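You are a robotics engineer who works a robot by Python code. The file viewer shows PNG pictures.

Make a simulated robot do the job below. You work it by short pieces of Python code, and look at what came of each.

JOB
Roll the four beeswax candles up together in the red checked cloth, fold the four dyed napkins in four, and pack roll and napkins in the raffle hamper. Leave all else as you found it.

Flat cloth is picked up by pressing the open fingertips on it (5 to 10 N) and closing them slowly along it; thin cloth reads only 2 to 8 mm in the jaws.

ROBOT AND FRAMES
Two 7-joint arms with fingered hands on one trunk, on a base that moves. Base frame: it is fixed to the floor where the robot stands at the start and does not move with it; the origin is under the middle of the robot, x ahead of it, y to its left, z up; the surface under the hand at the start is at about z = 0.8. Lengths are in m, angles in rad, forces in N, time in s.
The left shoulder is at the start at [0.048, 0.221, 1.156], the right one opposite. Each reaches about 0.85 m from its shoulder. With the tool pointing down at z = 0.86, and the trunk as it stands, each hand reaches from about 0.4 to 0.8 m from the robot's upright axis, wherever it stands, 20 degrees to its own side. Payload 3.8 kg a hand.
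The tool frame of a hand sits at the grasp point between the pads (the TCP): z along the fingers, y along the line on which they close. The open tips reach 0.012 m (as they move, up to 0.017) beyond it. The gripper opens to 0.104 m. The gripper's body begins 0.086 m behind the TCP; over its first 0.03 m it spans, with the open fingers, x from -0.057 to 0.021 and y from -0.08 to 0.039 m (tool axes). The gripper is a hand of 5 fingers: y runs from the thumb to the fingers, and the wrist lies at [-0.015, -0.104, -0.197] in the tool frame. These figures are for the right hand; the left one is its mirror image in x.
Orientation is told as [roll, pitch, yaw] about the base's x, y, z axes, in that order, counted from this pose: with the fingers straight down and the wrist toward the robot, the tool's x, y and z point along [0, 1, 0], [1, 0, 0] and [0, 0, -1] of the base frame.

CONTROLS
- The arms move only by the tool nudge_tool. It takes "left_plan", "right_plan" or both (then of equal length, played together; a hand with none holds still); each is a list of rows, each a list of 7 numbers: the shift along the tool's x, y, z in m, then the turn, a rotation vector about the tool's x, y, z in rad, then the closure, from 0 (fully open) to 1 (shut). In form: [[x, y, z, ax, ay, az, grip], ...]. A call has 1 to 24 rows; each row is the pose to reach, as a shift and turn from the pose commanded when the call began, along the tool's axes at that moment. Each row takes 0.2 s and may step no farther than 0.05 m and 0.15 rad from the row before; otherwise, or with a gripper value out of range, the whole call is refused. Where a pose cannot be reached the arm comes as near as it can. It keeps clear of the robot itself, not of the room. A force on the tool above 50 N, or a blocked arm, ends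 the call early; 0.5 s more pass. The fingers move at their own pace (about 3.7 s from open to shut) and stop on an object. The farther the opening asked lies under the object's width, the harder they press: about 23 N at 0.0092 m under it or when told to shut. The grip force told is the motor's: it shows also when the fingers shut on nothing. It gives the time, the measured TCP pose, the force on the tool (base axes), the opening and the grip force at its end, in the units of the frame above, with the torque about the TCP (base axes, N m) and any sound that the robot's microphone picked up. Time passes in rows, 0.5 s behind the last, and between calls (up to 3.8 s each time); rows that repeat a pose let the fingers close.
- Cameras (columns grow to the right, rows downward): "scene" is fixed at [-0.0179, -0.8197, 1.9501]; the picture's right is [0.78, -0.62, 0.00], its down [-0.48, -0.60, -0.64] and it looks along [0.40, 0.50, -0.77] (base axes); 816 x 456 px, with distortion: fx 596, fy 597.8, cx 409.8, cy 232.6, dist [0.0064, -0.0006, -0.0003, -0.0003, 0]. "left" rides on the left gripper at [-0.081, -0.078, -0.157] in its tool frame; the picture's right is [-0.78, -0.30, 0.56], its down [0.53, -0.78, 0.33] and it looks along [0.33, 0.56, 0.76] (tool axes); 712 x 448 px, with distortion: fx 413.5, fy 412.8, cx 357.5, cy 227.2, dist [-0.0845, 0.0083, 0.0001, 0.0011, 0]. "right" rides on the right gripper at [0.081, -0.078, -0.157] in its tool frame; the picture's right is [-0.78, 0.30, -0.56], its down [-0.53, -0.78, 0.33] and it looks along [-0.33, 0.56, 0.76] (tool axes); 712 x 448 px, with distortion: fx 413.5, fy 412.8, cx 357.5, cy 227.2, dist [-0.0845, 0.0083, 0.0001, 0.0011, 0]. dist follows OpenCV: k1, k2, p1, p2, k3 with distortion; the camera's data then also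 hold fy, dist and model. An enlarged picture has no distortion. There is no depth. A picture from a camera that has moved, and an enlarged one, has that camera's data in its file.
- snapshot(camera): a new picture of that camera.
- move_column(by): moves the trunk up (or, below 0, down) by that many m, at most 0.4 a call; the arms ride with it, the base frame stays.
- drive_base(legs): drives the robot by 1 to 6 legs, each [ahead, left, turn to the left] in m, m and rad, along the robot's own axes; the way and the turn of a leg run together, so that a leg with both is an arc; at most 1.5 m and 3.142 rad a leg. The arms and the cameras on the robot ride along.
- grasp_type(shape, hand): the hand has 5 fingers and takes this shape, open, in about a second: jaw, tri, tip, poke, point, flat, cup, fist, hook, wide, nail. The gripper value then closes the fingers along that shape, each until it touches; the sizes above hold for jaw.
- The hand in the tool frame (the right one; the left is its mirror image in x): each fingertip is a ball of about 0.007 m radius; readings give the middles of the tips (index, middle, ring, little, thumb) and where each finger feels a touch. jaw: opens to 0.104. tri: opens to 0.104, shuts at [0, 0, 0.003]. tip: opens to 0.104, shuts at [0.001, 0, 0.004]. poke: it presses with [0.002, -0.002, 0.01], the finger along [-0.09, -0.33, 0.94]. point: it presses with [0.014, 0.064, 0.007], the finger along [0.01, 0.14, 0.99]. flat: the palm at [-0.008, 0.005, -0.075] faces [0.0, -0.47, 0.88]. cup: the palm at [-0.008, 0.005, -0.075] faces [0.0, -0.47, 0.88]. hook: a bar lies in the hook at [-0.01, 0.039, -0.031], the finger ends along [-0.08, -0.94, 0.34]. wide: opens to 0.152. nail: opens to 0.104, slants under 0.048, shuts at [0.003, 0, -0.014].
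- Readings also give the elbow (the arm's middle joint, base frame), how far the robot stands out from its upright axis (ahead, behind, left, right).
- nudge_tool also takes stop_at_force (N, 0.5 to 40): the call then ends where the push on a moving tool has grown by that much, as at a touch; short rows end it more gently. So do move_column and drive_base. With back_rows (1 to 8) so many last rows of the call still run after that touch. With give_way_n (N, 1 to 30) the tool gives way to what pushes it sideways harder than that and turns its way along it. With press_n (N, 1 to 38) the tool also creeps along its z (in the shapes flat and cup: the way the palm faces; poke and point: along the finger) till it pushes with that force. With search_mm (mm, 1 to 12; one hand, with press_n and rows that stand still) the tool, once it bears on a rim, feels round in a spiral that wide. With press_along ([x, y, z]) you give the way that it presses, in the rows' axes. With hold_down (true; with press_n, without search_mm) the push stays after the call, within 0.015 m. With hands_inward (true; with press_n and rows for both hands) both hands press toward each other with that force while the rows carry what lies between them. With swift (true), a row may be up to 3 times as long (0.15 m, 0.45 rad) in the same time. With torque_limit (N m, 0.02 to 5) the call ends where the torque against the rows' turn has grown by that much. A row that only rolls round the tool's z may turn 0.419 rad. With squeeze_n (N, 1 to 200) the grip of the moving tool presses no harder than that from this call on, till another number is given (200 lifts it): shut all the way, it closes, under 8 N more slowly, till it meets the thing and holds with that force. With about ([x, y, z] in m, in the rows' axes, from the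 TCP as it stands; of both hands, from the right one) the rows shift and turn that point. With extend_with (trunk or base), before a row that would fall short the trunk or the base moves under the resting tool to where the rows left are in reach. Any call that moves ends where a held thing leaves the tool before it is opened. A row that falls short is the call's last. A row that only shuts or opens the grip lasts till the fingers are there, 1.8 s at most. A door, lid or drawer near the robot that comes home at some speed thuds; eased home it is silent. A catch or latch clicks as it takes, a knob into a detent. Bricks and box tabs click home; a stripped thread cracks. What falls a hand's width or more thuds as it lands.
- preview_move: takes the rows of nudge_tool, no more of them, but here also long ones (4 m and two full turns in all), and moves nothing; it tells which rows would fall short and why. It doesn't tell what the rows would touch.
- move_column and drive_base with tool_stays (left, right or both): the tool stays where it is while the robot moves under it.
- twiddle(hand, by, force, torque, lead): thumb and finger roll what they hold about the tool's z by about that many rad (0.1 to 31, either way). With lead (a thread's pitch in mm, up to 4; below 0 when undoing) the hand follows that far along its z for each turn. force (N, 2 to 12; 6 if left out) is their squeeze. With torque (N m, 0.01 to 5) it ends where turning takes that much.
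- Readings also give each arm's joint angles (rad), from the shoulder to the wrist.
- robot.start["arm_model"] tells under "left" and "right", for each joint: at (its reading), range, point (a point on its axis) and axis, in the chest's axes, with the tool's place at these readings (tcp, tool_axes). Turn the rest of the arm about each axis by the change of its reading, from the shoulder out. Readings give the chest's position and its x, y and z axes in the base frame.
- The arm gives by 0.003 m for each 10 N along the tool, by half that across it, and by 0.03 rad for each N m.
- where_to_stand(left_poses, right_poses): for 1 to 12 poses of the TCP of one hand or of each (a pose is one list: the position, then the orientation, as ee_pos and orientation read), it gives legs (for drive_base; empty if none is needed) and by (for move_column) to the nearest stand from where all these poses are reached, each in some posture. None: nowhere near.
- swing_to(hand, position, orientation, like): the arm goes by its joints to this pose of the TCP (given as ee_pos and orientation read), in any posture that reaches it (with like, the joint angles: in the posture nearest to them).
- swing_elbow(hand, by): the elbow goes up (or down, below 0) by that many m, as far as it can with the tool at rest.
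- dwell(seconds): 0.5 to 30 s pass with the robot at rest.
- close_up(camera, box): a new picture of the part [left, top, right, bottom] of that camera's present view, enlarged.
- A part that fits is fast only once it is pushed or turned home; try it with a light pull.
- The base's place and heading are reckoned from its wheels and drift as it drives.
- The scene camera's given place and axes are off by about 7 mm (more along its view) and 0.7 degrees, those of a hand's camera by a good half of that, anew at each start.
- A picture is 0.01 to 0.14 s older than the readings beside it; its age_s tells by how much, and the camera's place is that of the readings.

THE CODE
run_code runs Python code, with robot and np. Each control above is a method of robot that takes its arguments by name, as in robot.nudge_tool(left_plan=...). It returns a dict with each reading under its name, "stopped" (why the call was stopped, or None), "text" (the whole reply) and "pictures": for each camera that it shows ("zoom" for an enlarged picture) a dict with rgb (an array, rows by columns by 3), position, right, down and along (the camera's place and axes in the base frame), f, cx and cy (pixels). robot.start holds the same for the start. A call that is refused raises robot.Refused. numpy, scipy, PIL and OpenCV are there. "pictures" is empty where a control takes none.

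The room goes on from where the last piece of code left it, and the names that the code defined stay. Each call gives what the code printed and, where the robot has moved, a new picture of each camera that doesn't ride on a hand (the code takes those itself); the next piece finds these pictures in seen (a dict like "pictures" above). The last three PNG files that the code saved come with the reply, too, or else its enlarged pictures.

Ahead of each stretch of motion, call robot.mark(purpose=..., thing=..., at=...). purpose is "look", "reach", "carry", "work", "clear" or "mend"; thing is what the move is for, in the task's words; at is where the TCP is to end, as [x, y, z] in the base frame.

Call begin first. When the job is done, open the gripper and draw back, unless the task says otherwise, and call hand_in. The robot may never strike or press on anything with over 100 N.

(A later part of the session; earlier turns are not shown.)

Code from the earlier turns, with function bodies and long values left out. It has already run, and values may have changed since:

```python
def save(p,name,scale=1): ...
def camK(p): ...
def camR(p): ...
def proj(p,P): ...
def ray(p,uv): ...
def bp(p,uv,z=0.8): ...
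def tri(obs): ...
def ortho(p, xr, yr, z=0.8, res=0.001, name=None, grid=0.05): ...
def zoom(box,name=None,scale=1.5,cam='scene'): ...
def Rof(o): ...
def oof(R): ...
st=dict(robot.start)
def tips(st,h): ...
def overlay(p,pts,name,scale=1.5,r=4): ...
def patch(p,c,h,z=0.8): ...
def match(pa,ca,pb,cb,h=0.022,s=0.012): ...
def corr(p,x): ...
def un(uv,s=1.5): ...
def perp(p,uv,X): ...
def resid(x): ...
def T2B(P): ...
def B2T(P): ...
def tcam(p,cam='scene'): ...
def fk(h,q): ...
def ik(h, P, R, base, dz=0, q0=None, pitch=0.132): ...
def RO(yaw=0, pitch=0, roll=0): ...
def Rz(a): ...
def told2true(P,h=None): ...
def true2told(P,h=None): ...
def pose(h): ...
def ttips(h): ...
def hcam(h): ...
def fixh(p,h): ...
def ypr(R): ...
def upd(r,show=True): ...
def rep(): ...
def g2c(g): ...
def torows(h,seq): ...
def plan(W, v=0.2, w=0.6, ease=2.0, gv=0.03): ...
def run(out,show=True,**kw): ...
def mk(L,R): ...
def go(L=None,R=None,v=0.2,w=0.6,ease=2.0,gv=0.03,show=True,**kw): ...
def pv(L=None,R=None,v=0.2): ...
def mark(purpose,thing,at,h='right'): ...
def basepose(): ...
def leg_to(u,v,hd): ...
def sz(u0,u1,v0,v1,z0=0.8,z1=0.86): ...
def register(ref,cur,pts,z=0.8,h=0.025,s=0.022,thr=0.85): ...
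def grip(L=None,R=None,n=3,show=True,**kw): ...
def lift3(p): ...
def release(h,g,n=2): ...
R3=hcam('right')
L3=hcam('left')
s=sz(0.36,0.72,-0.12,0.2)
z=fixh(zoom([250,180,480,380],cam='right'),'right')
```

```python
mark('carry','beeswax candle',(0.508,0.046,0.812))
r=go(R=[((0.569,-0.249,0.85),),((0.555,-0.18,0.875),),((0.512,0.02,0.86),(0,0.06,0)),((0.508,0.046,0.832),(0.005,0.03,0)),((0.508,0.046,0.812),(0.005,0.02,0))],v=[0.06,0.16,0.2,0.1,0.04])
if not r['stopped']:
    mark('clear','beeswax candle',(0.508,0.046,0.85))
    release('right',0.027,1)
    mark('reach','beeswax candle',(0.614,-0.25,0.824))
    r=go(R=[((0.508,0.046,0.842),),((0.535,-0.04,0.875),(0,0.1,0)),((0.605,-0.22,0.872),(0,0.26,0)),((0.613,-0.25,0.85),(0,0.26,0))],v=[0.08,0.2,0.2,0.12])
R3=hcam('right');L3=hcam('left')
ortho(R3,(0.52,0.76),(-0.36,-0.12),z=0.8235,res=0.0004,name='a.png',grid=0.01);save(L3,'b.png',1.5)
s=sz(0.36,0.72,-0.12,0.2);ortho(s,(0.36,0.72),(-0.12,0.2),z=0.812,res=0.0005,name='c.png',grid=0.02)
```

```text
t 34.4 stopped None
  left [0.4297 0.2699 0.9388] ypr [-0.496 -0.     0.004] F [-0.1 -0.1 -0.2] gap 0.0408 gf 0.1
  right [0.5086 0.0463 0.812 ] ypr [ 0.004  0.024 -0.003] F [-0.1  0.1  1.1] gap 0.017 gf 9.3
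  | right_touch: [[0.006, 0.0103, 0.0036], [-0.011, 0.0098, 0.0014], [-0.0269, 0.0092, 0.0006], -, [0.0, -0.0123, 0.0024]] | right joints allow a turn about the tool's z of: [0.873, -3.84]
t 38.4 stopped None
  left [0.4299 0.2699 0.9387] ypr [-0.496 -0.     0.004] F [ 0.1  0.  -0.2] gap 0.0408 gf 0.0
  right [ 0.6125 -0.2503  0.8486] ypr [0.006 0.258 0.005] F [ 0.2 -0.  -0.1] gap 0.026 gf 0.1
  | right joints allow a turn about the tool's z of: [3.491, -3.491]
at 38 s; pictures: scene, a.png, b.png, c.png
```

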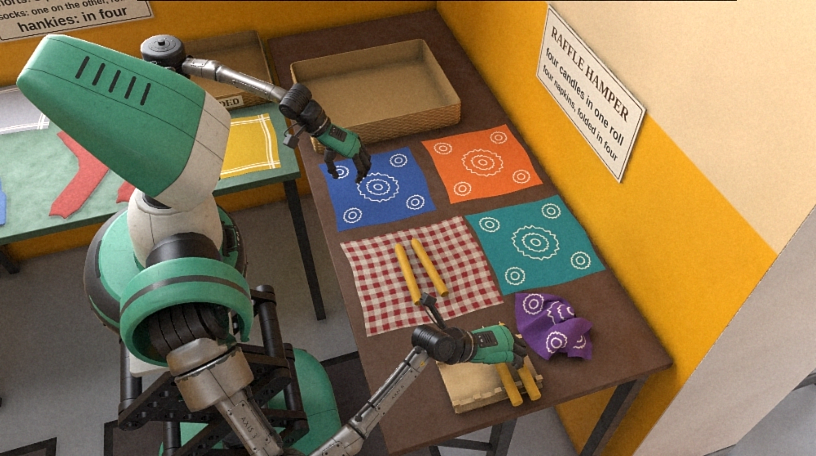

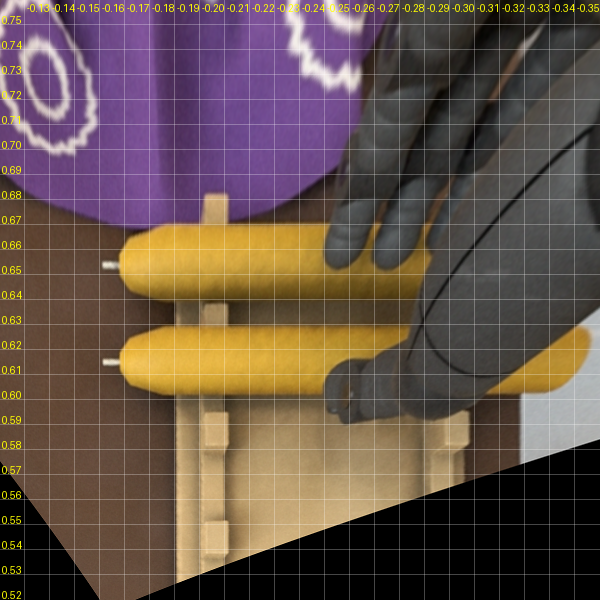

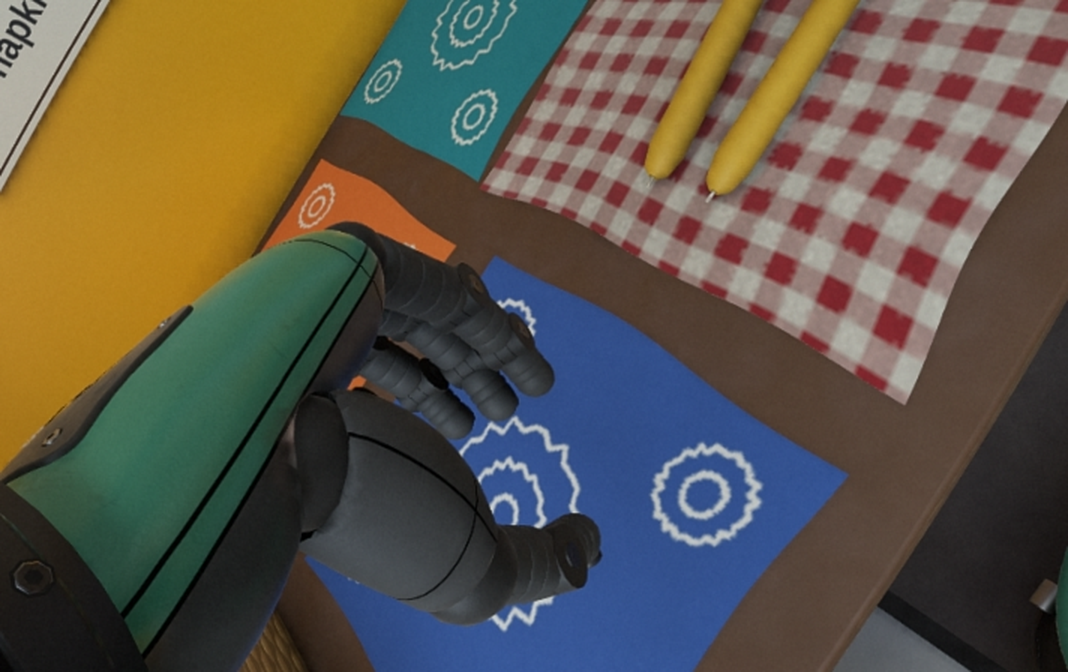

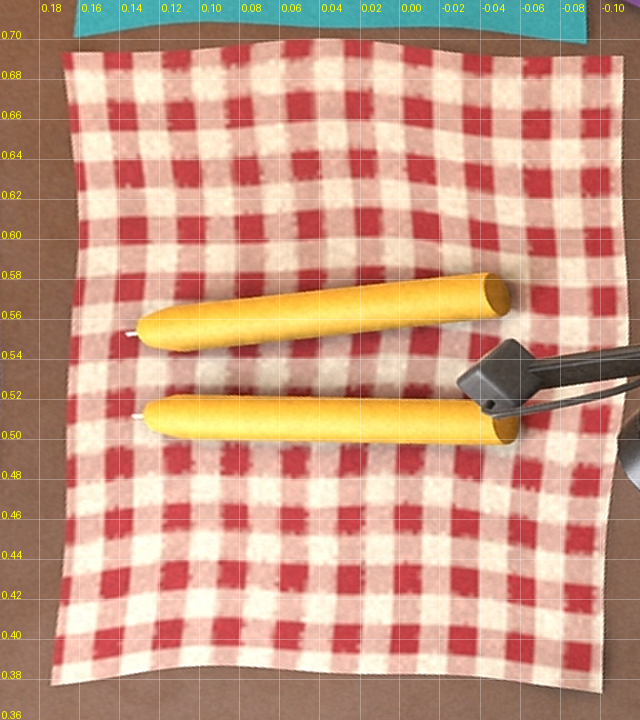

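```python
r=go(R=[((0.6135,-0.25,0.8245),(0,0.26,0))],v=0.04)
if st['right_ft_force'][2]<5:
    grip(R=0.0,n=1,squeeze_n=9)
z=fixh(zoom([250,180,480,380],cam='right'),'right');overlay(z,list(ttips('right')),'b.png')
```

```text
t 39.6 stopped None
  left [0.4299 0.2699 0.9387] ypr [-0.496 -0.     0.004] F [ 0.   0.  -0.3] gap 0.0408 gf 0.0
  right [ 0.6134 -0.2496  0.8243] ypr [-0.005  0.258  0.004] F [ 0.1 -0.1  0.1] gap 0.026 gf 0.1
  | right joints allow a turn about the tool's z of: [3.491, -3.491]
t 40.7 stopped None
  left [0.43   0.2698 0.9387] ypr [-0.496 -0.002  0.004] F [ 0.   0.  -0.2] gap 0.0408 gf 0.0
  right [ 0.6135 -0.2496  0.8244] ypr [-0.003  0.258  0.004] F [-0.  -0.2  0.2] gap 0.0175 gf 8.6
  | left_mean force: [0.04, -0.02, -0.21] | right_mean force: [0.01, -0.07, 0.14] | right_touch: [[0.006, 0.0113, 0.0031], [-0.0108, 0.01, 0.002], [-0.0274, 0.0085, 0.0012], -, [-0.0001, -0.0103, 0.0017]] | right joints allow a turn about the tool's z of: [3.491, -3.491]
at 41 s; pictures: scene, b.png
```

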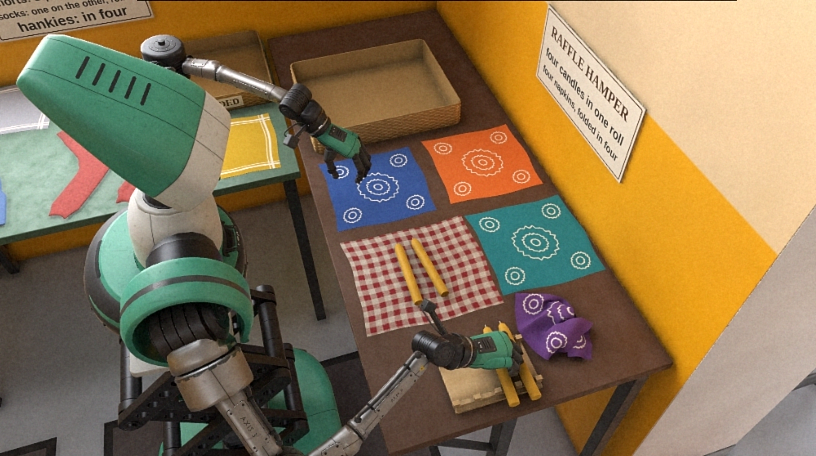

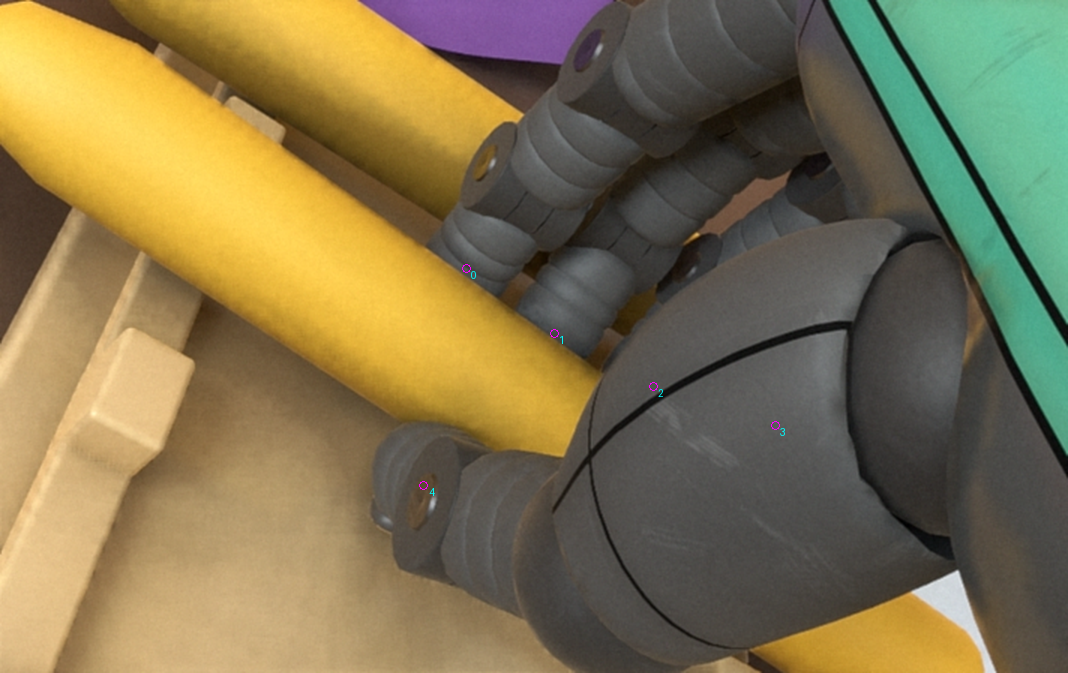

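```python
mark('carry','beeswax candle',(0.533,0.046,0.83))
r=go(R=[((0.611,-0.249,0.85),),((0.595,-0.18,0.878),),((0.54,0.02,0.868),(0.03,0.04,0)),((0.533,0.046,0.838),(0.04,0.0,0))],v=[0.06,0.16,0.2,0.08])
R3=hcam('right');L3=hcam('left')
save(R3,'a.png',1.5);save(L3,'b.png',1.5)
s=sz(0.48,0.62,-0.07,0.15,0.8,0.85);overlay(s,list(ttips('right')),'c.png')
```

```text
t 44.0 stopped None
  left [0.43   0.2699 0.9387] ypr [-0.496 -0.     0.004] F [ 0.   0.  -0.2] gap 0.0408 gf 0.0
  right [0.5344 0.0466 0.8356] ypr [ 0.032  0.003 -0.003] F [ 0.3 -0.2 -0.3] gap 0.0155 gf 9.3
  | right_touch: [[0.0074, 0.0105, 0.0031], [-0.0102, 0.0097, 0.0018], [-0.0267, 0.0089, 0.0015], -, [0.0005, -0.0117, 0.0016]] | right joints allow a turn about the tool's z of: [0.873, -2.967]
at 44 s; pictures: scene, a.png, b.png, c.png
```

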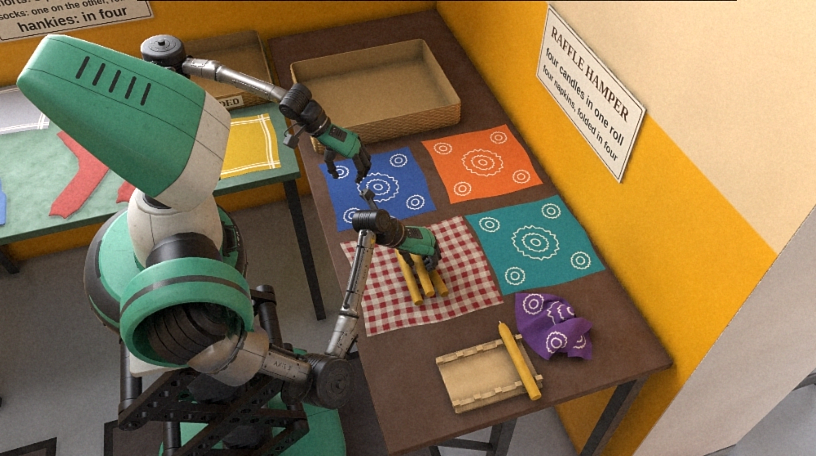

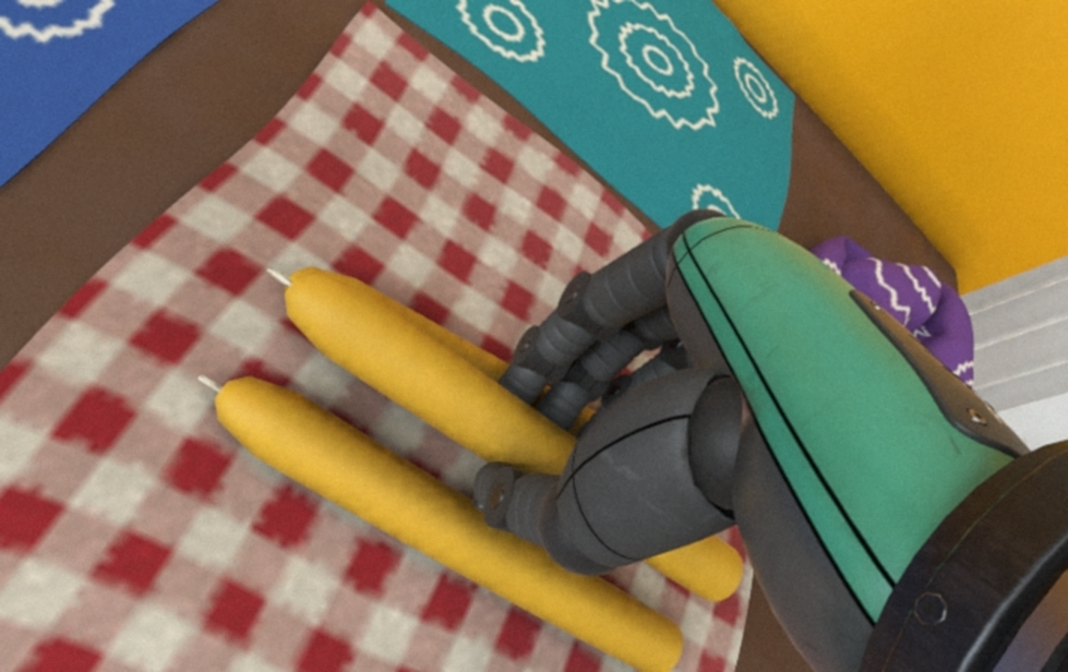

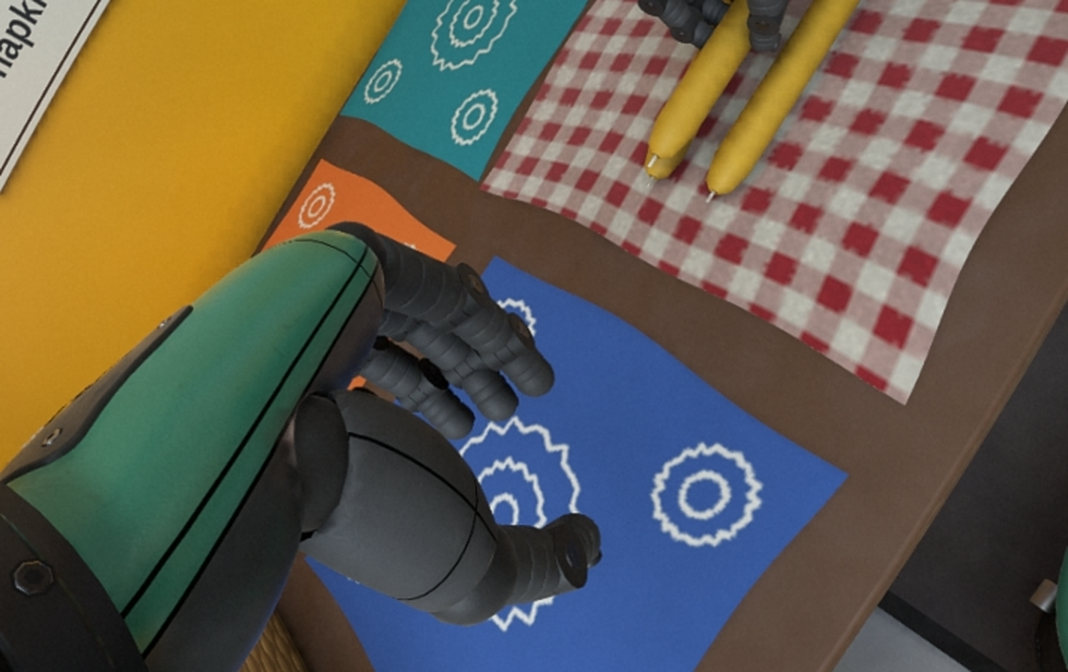

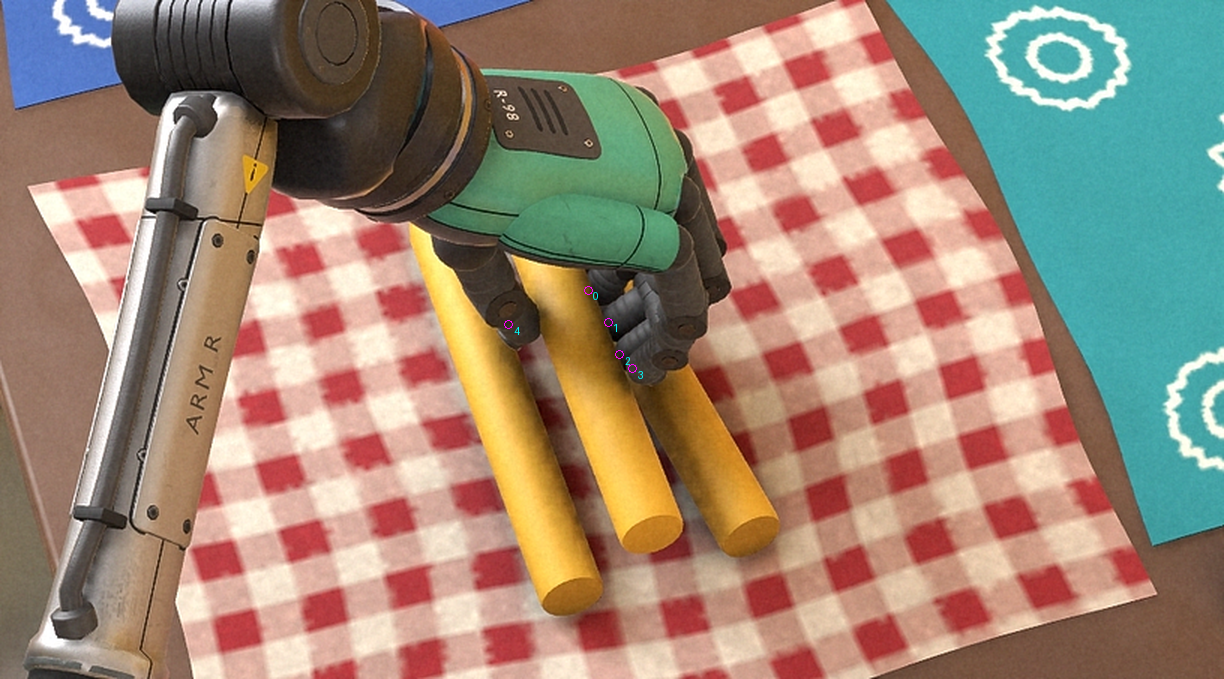

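```python
print(bp(s,un((651,533)),0.835),bp(s,un((571,596)),0.811),bp(s,un((749,536)),0.811))
print(tri([(L3,un((648,166))),(R3,un((268,270)))]),tri([(L3,un((709,202))),(R3,un((199,378)))]),bp(L3,un((648,186)),0.811))
r=go(R=[((0.5325,0.046,0.830),(0.045,0.0,0))],v=0.02,ease=0.5)
release('right',0.03,1)
rep()
L3=hcam('left');save(L3,'b.png',1.5)
s=sz(0.48,0.62,-0.07,0.15,0.8,0.85);overlay(s,list(ttips('right')),'c.png')
```

```text
[ 0.5363 -0.0516  0.835 ] [ 0.5087 -0.0517  0.811 ] [ 0.5726 -0.0475  0.811 ]
(array([0.5325, 0.1358, 0.8461]), [array([2.7, 0. ]), array([ 0.5, -5.6])]) (array([0.5067, 0.1344, 0.8206]), [array([ 1.1, -0.2]), array([-0.2, -2.1])]) [0.5567 0.1342 0.811 ]
t 44.7 stopped None
  left [0.43   0.2699 0.9386] ypr [-0.496 -0.     0.004] F [-0.   0.1 -0.1] gap 0.0408 gf 0.0
  right [0.5325 0.046  0.8306] ypr [ 0.051  0.003 -0.005] F [ 0.5 -0.2  0.6] gap 0.0155 gf 8.6
  | right_touch: [[0.0069, 0.0107, 0.003], [-0.01, 0.01, 0.0017], [-0.0261, 0.0096, 0.002], -, [0.0008, -0.012, 0.0029]] | right joints allow a turn about the tool's z of: [0.873, -2.967]
t 46.0 stopped None
  left [0.43   0.2699 0.9386] ypr [-0.496 -0.     0.004] F [-0.   0.1 -0.2] gap 0.0408 gf 0.1
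  right [0.5324 0.046  0.8306] ypr [ 0.049  0.003 -0.005] F [-0.1  0.3  0.3] gap 0.0285 gf 0.1
  | left_mean force: [0.01, 0.07, -0.16] | right_mean force: [0.15, -0.13, 0.32] | right joints allow a turn about the tool's z of: [0.873, -2.967]
at 47 s; pictures: scene, b.png, c.png
```

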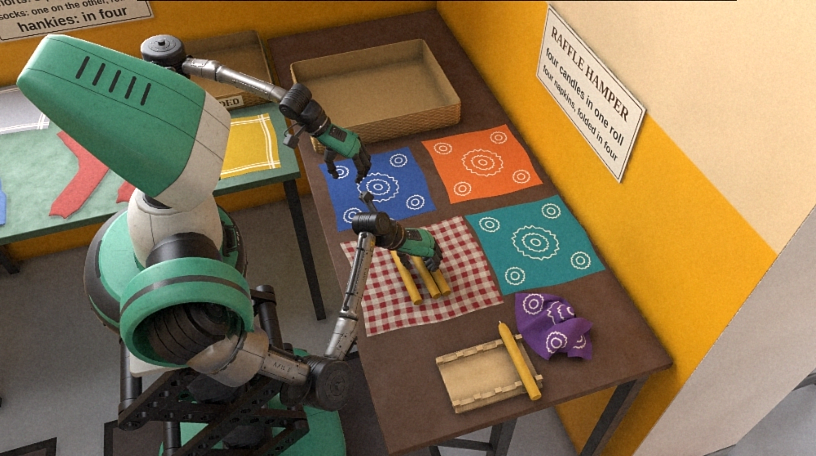

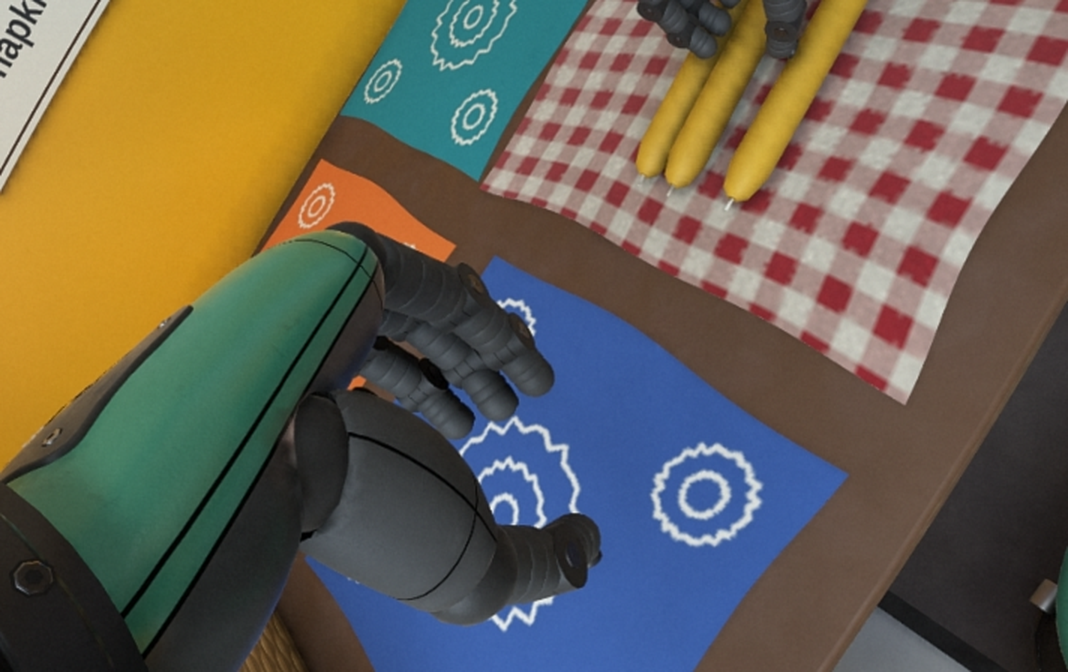

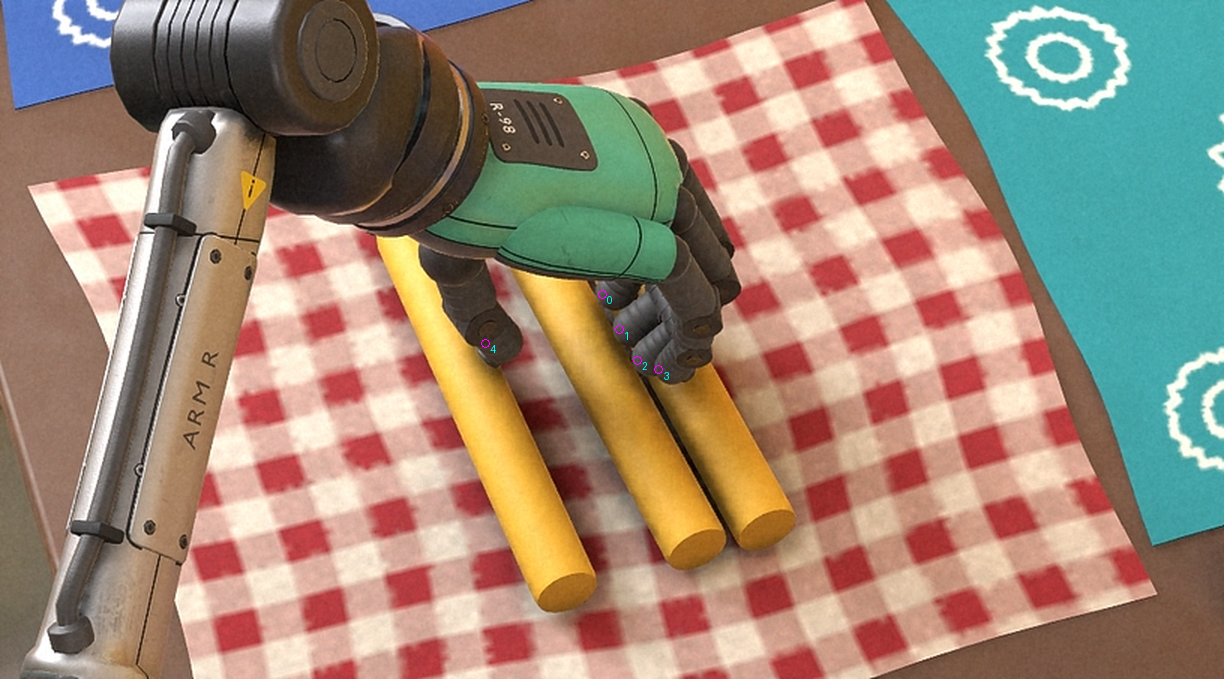

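```python
mark('work','beeswax candles',(0.534,0.048,0.815))
r=go(R=[((0.533,0.047,0.838),(0.03,0,0),0.06),((0.534,0.048,0.834),(0,0,0),0.104),((0.534,0.048,0.815),(0,0,0),0.104)],v=0.04)
if abs(st['right_ft_force'][2])<3:
    r=go(R=[((0.532,0.048,0.815),(0,0,0),0.056)],gv=0.022,squeeze_n=3)
L3=hcam('left');save(L3,'b.png',1.5)
s=sz(0.48,0.62,-0.07,0.15,0.8,0.85);overlay(s,list(ttips('right')),'c.png')
```

```text
t 50.1 stopped None
  left [0.43   0.2699 0.9386] ypr [-0.496 -0.     0.004] F [-0.1  0.2 -0.2] gap 0.0408 gf 0.0
  right [0.5337 0.048  0.8144] ypr [ 0.006 -0.007 -0.002] F [0.  0.2 0. ] gap 0.0953 gf 0.0
  | right joints allow a turn about the tool's z of: [1.047, -2.967]
t 83.9 stopped None
  left [0.43   0.2699 0.9386] ypr [-0.496 -0.     0.004] F [-0.1  0.2 -0.1] gap 0.0408 gf 0.1
  right [0.5326 0.0476 0.815 ] ypr [-0.003  0.003  0.003] F [0.2 0.1 0.2] gap 0.0848 gf 2.7
  | right_touch: [-, -, [-0.0279, 0.0391, 0.0017], -, -] | right joints allow a turn about the tool's z of: [0.873, -2.967]
at 84 s; pictures: scene, b.png, c.png
```

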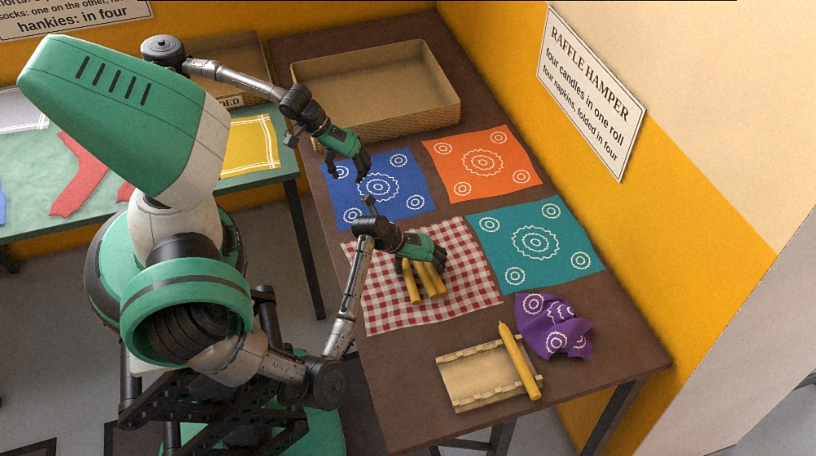

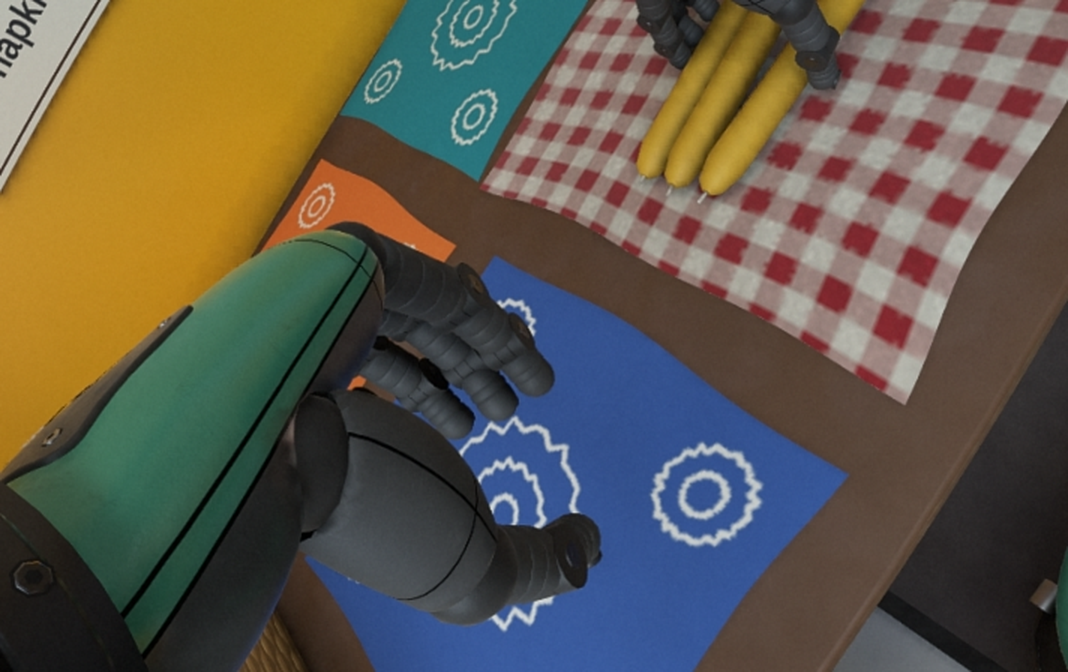

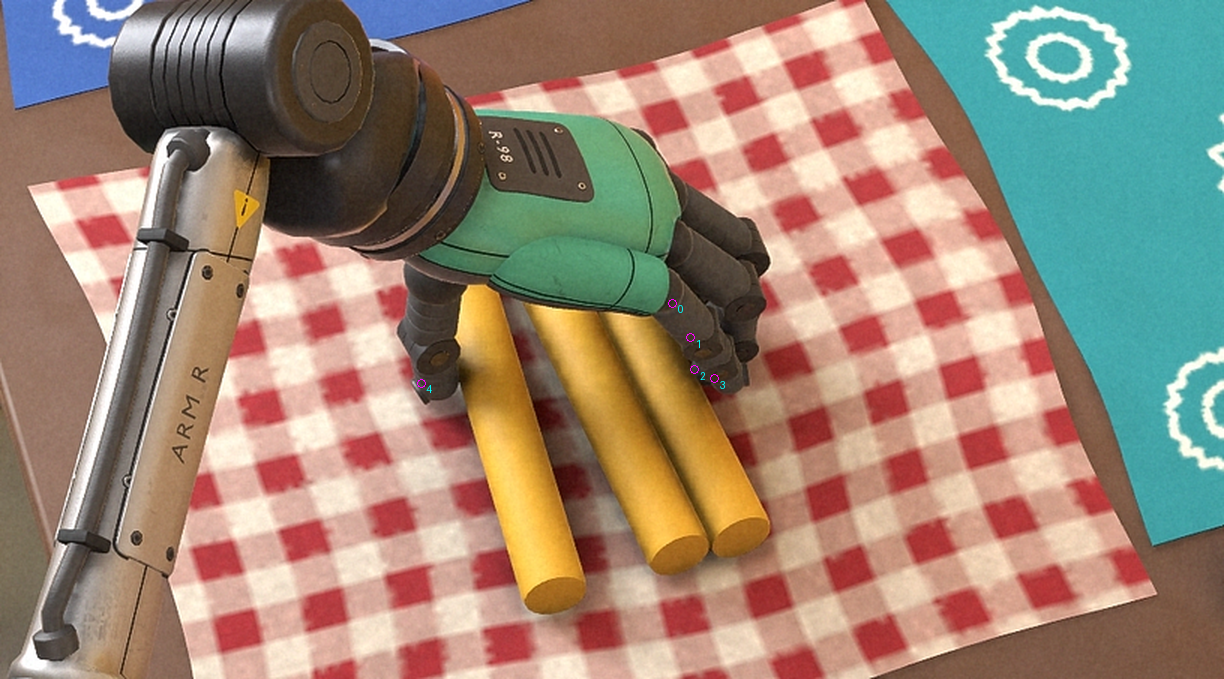

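```python
r=go(R=[((0.532,0.040,0.815),(0,0,0),0.056)],v=0.01,squeeze_n=9)
L3=hcam('left');save(L3,'b.png',1.5)
s=sz(0.48,0.62,-0.07,0.15,0.8,0.85);overlay(s,list(ttips('right')),'c.png')
```

```text
t 88.0 stopped None
  left [0.4301 0.2699 0.9386] ypr [-0.496 -0.002  0.004] F [-0.1  0.2 -0.1] gap 0.0408 gf 0.1
  right [0.5316 0.0404 0.8146] ypr [-0.003  0.003  0.003] F [ 0.2  0.4 -0.8] gap 0.0615 gf 9.0
  | right_touch: [[0.0055, 0.0354, 0.0038], [-0.0106, 0.035, 0.0031], [-0.0263, 0.035, 0.0018], -, [0.0004, -0.0287, 0.004]] | right joints allow a turn about the tool's z of: [0.873, -3.142]
at 88 s; pictures: scene, b.png, c.png
```

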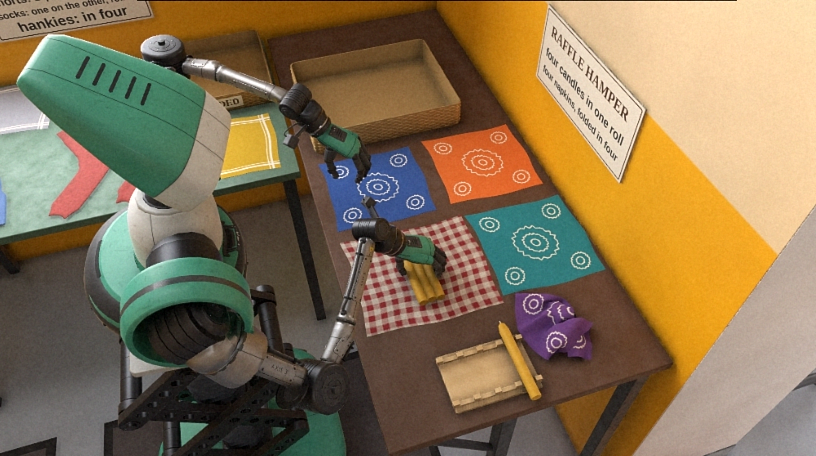

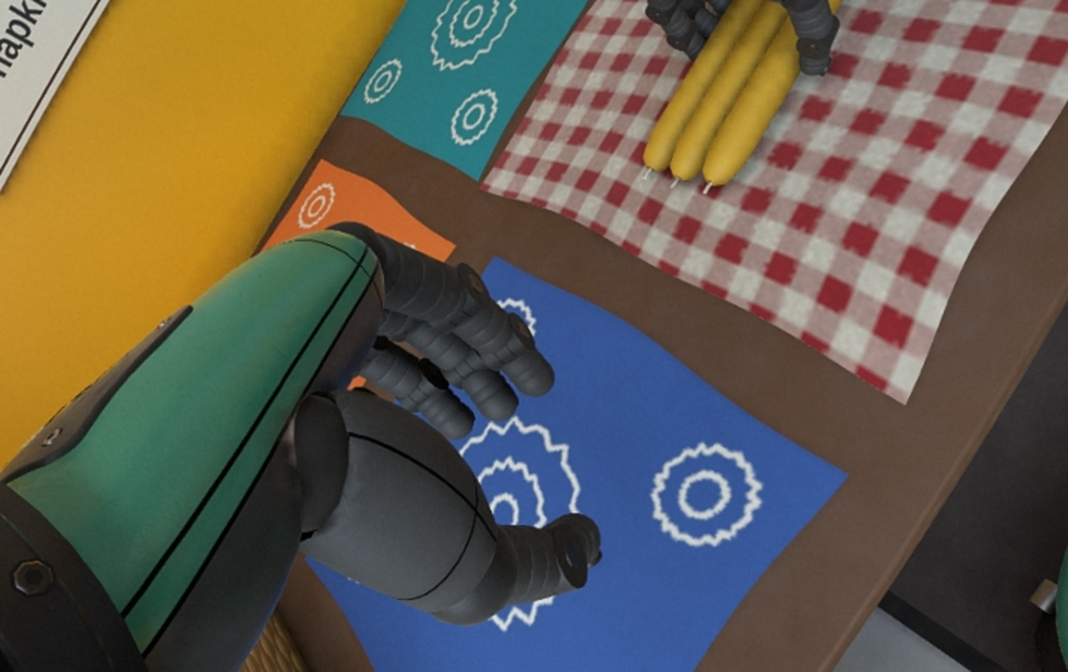

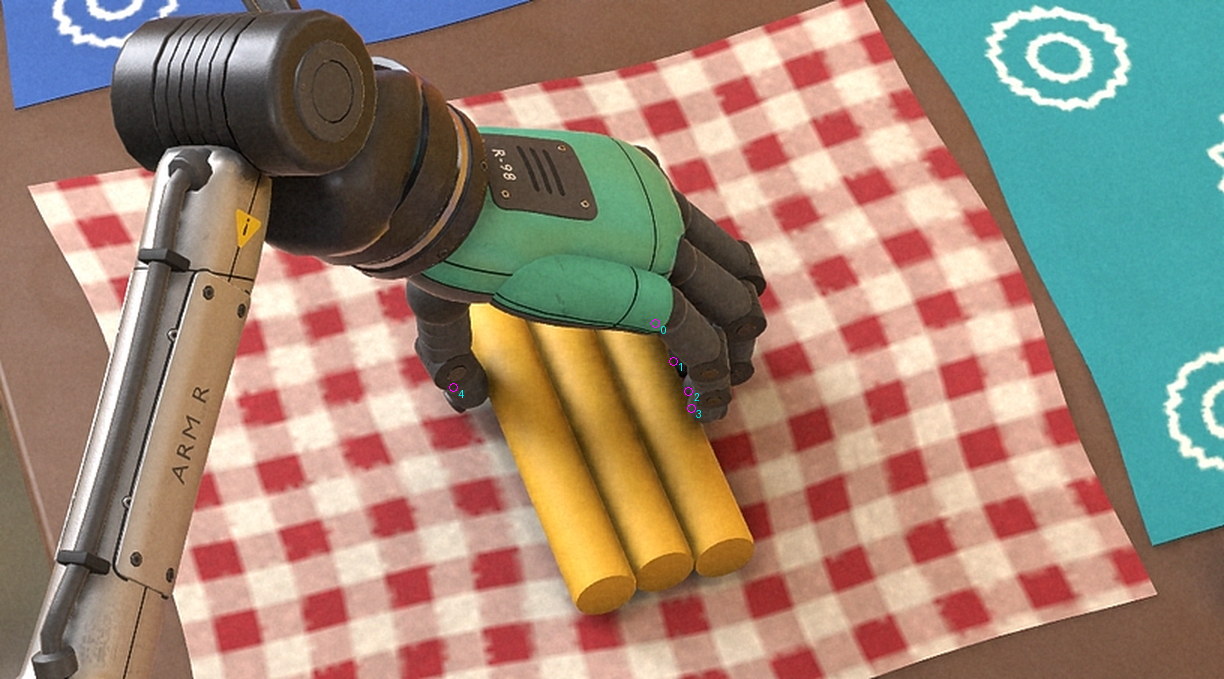

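```python
mark('clear','beeswax candles',(0.533,0.04,0.85))
release('right',0.074,1)
mark('reach','beeswax candle',(0.653,-0.25,0.824))
r=go(R=[((0.533,0.04,0.845),None,0.074),((0.56,-0.05,0.878),(0,0.08,0),0.058),((0.64,-0.22,0.875),(0,0.2,0),0.034),((0.652,-0.25,0.852),(0,0.2,0),0.027)],v=[0.08,0.2,0.2,0.12],gv=0.026)
R3=hcam('right');L3=hcam('left')
ortho(R3,(0.56,0.80),(-0.36,-0.12),z=0.8235,res=0.0004,name='a.png',grid=0.01)
s=sz(0.62,0.88,-0.3,-0.08,0.8,0.86);save(s,'b.png',1.5)
s=sz(0.36,0.72,-0.12,0.2);ortho(s,(0.36,0.72),(-0.12,0.2),z=0.812,res=0.0005,name='c.png',grid=0.02)
```

```text
t 92.5 stopped None
  left [0.43   0.2699 0.9387] ypr [-0.496 -0.     0.004] F [-0.1  0.1 -0.2] gap 0.0408 gf 0.0
  right [ 0.6522 -0.2509  0.8526] ypr [-0.     0.199 -0.005] F [-0.   0.1  0.2] gap 0.0278 gf 0.1
  | right joints allow a turn about the tool's z of: [2.618, -2.094]
at 92 s; pictures: scene, a.png, b.png, c.png
```

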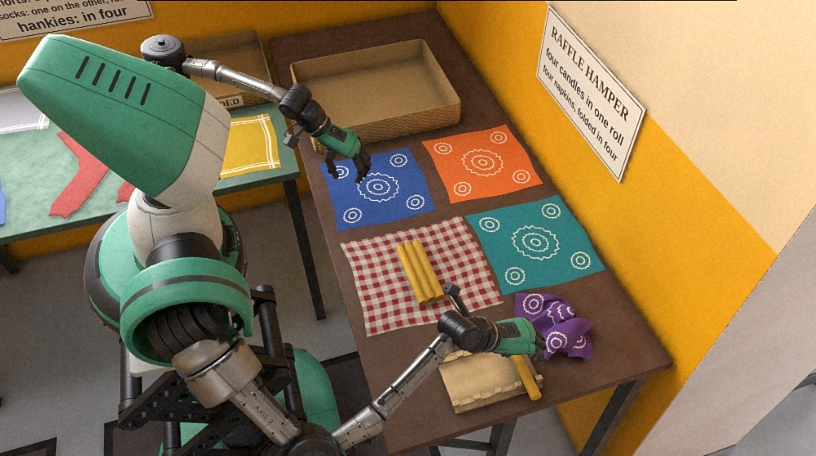

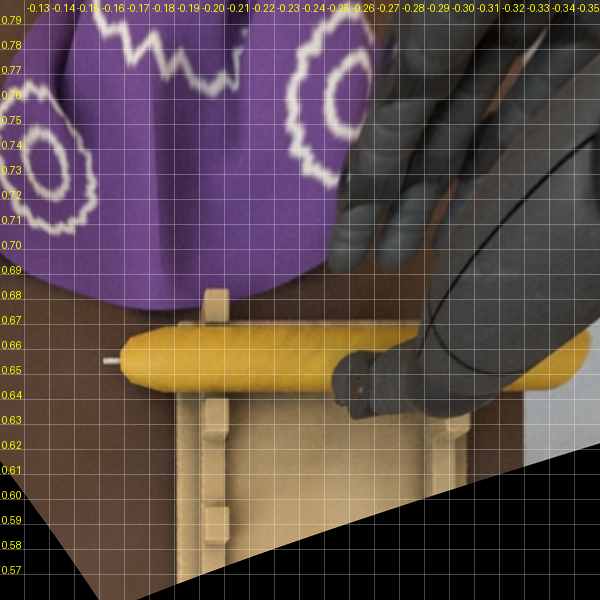

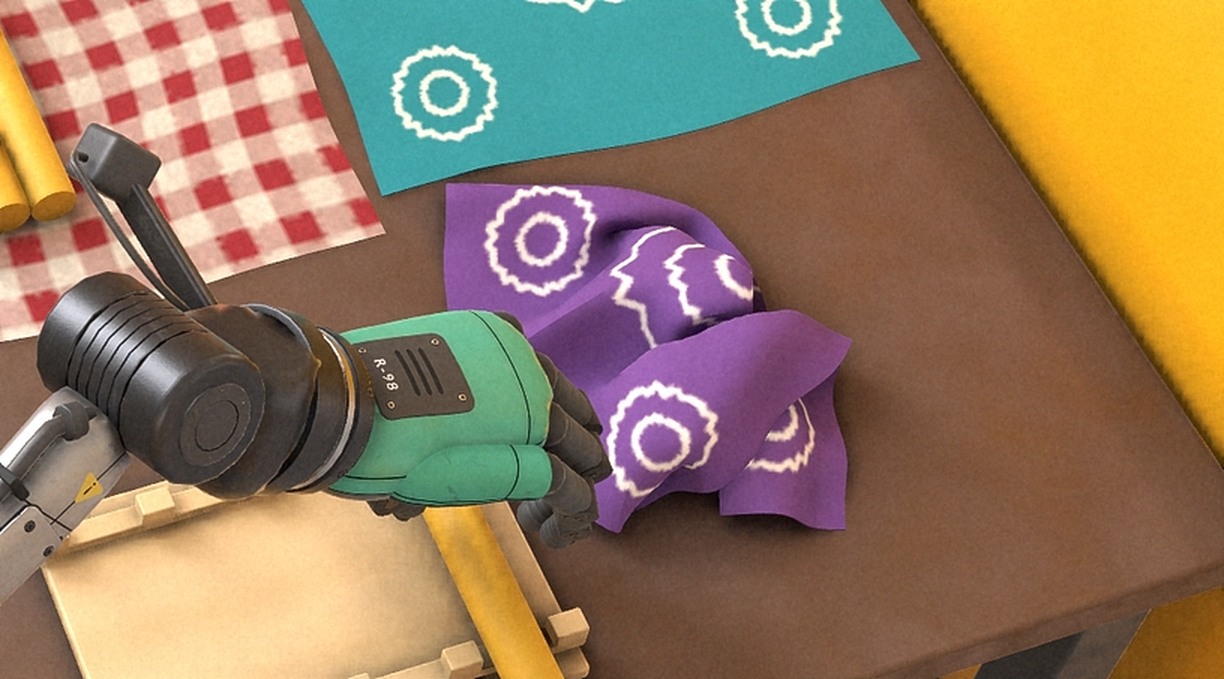

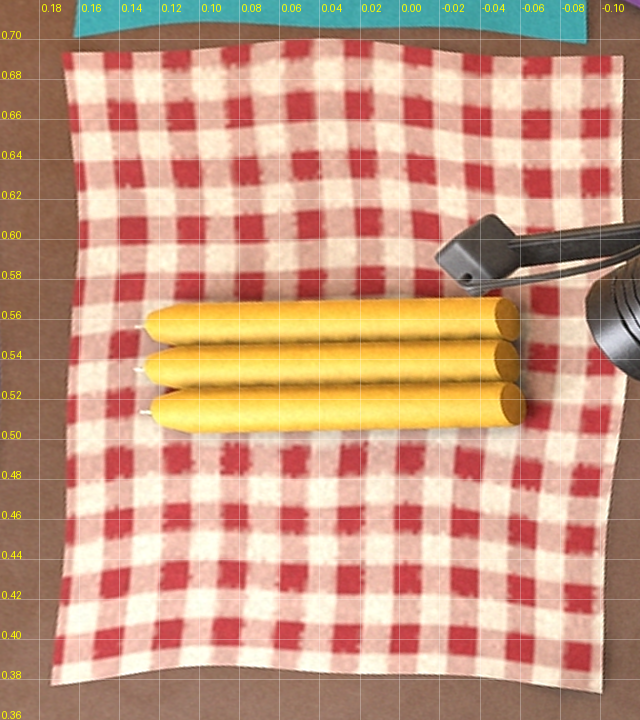

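```python
r=go(R=[((0.6545,-0.25,0.824),(0,0.2,0))],v=0.05,show=False)
r=grip(R=0.0,n=1,squeeze_n=9)
mark('carry','beeswax candle',(0.545,0.04,0.832))
r=go(R=[((0.652,-0.249,0.85),),((0.63,-0.18,0.88),),((0.555,0.015,0.872),(0.02,0.04,0)),((0.545,0.04,0.843),(0.02,0.0,0))],v=[0.06,0.16,0.2,0.08])
R3=hcam('right');L3=hcam('left')
save(R3,'a.png',1.5);save(L3,'b.png',1.5)
s=sz(0.48,0.62,-0.07,0.15,0.8,0.85);overlay(s,list(ttips('right')),'c.png')
```

```text
t 94.8 stopped None
  left [0.43   0.2698 0.9386] ypr [-0.496 -0.002  0.004] F [-0.2  0.  -0.1] gap 0.0408 gf 0.1
  right [ 0.6545 -0.2493  0.8243] ypr [-0.     0.201  0.   ] F [ 0.8 -0.   0.2] gap 0.018 gf 9.2
  | left_mean force: [-0.1, 0.11, -0.07] | right_mean force: [0.43, -0.17, 0.31] | right_touch: [[0.0056, 0.0101, 0.0032], [-0.011, 0.0088, 0.0037], [-0.0269, 0.0094, 0.0016], -, [-0.0003, -0.0129, 0.0035]] | right joints allow a turn about the tool's z of: [2.618, -2.094]
t 98.1 stopped None
  left [0.43   0.2699 0.9387] ypr [-0.496 -0.     0.004] F [-0.3  0.1  0.1] gap 0.0408 gf 0.0
  right [0.5445 0.0401 0.8439] ypr [0.021 0.004 0.001] F [-0.1  0.3 -0.3] gap 0.0165 gf 9.1
  | right_touch: [[0.0058, 0.0098, 0.0032], [-0.0113, 0.0084, 0.003], [-0.0268, 0.0082, 0.0021], -, [-0.0007, -0.0118, 0.0027]] | right joints allow a turn about the tool's z of: [0.873, -2.967]
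at 98 s; pictures: scene, a.png, b.png, c.png
```

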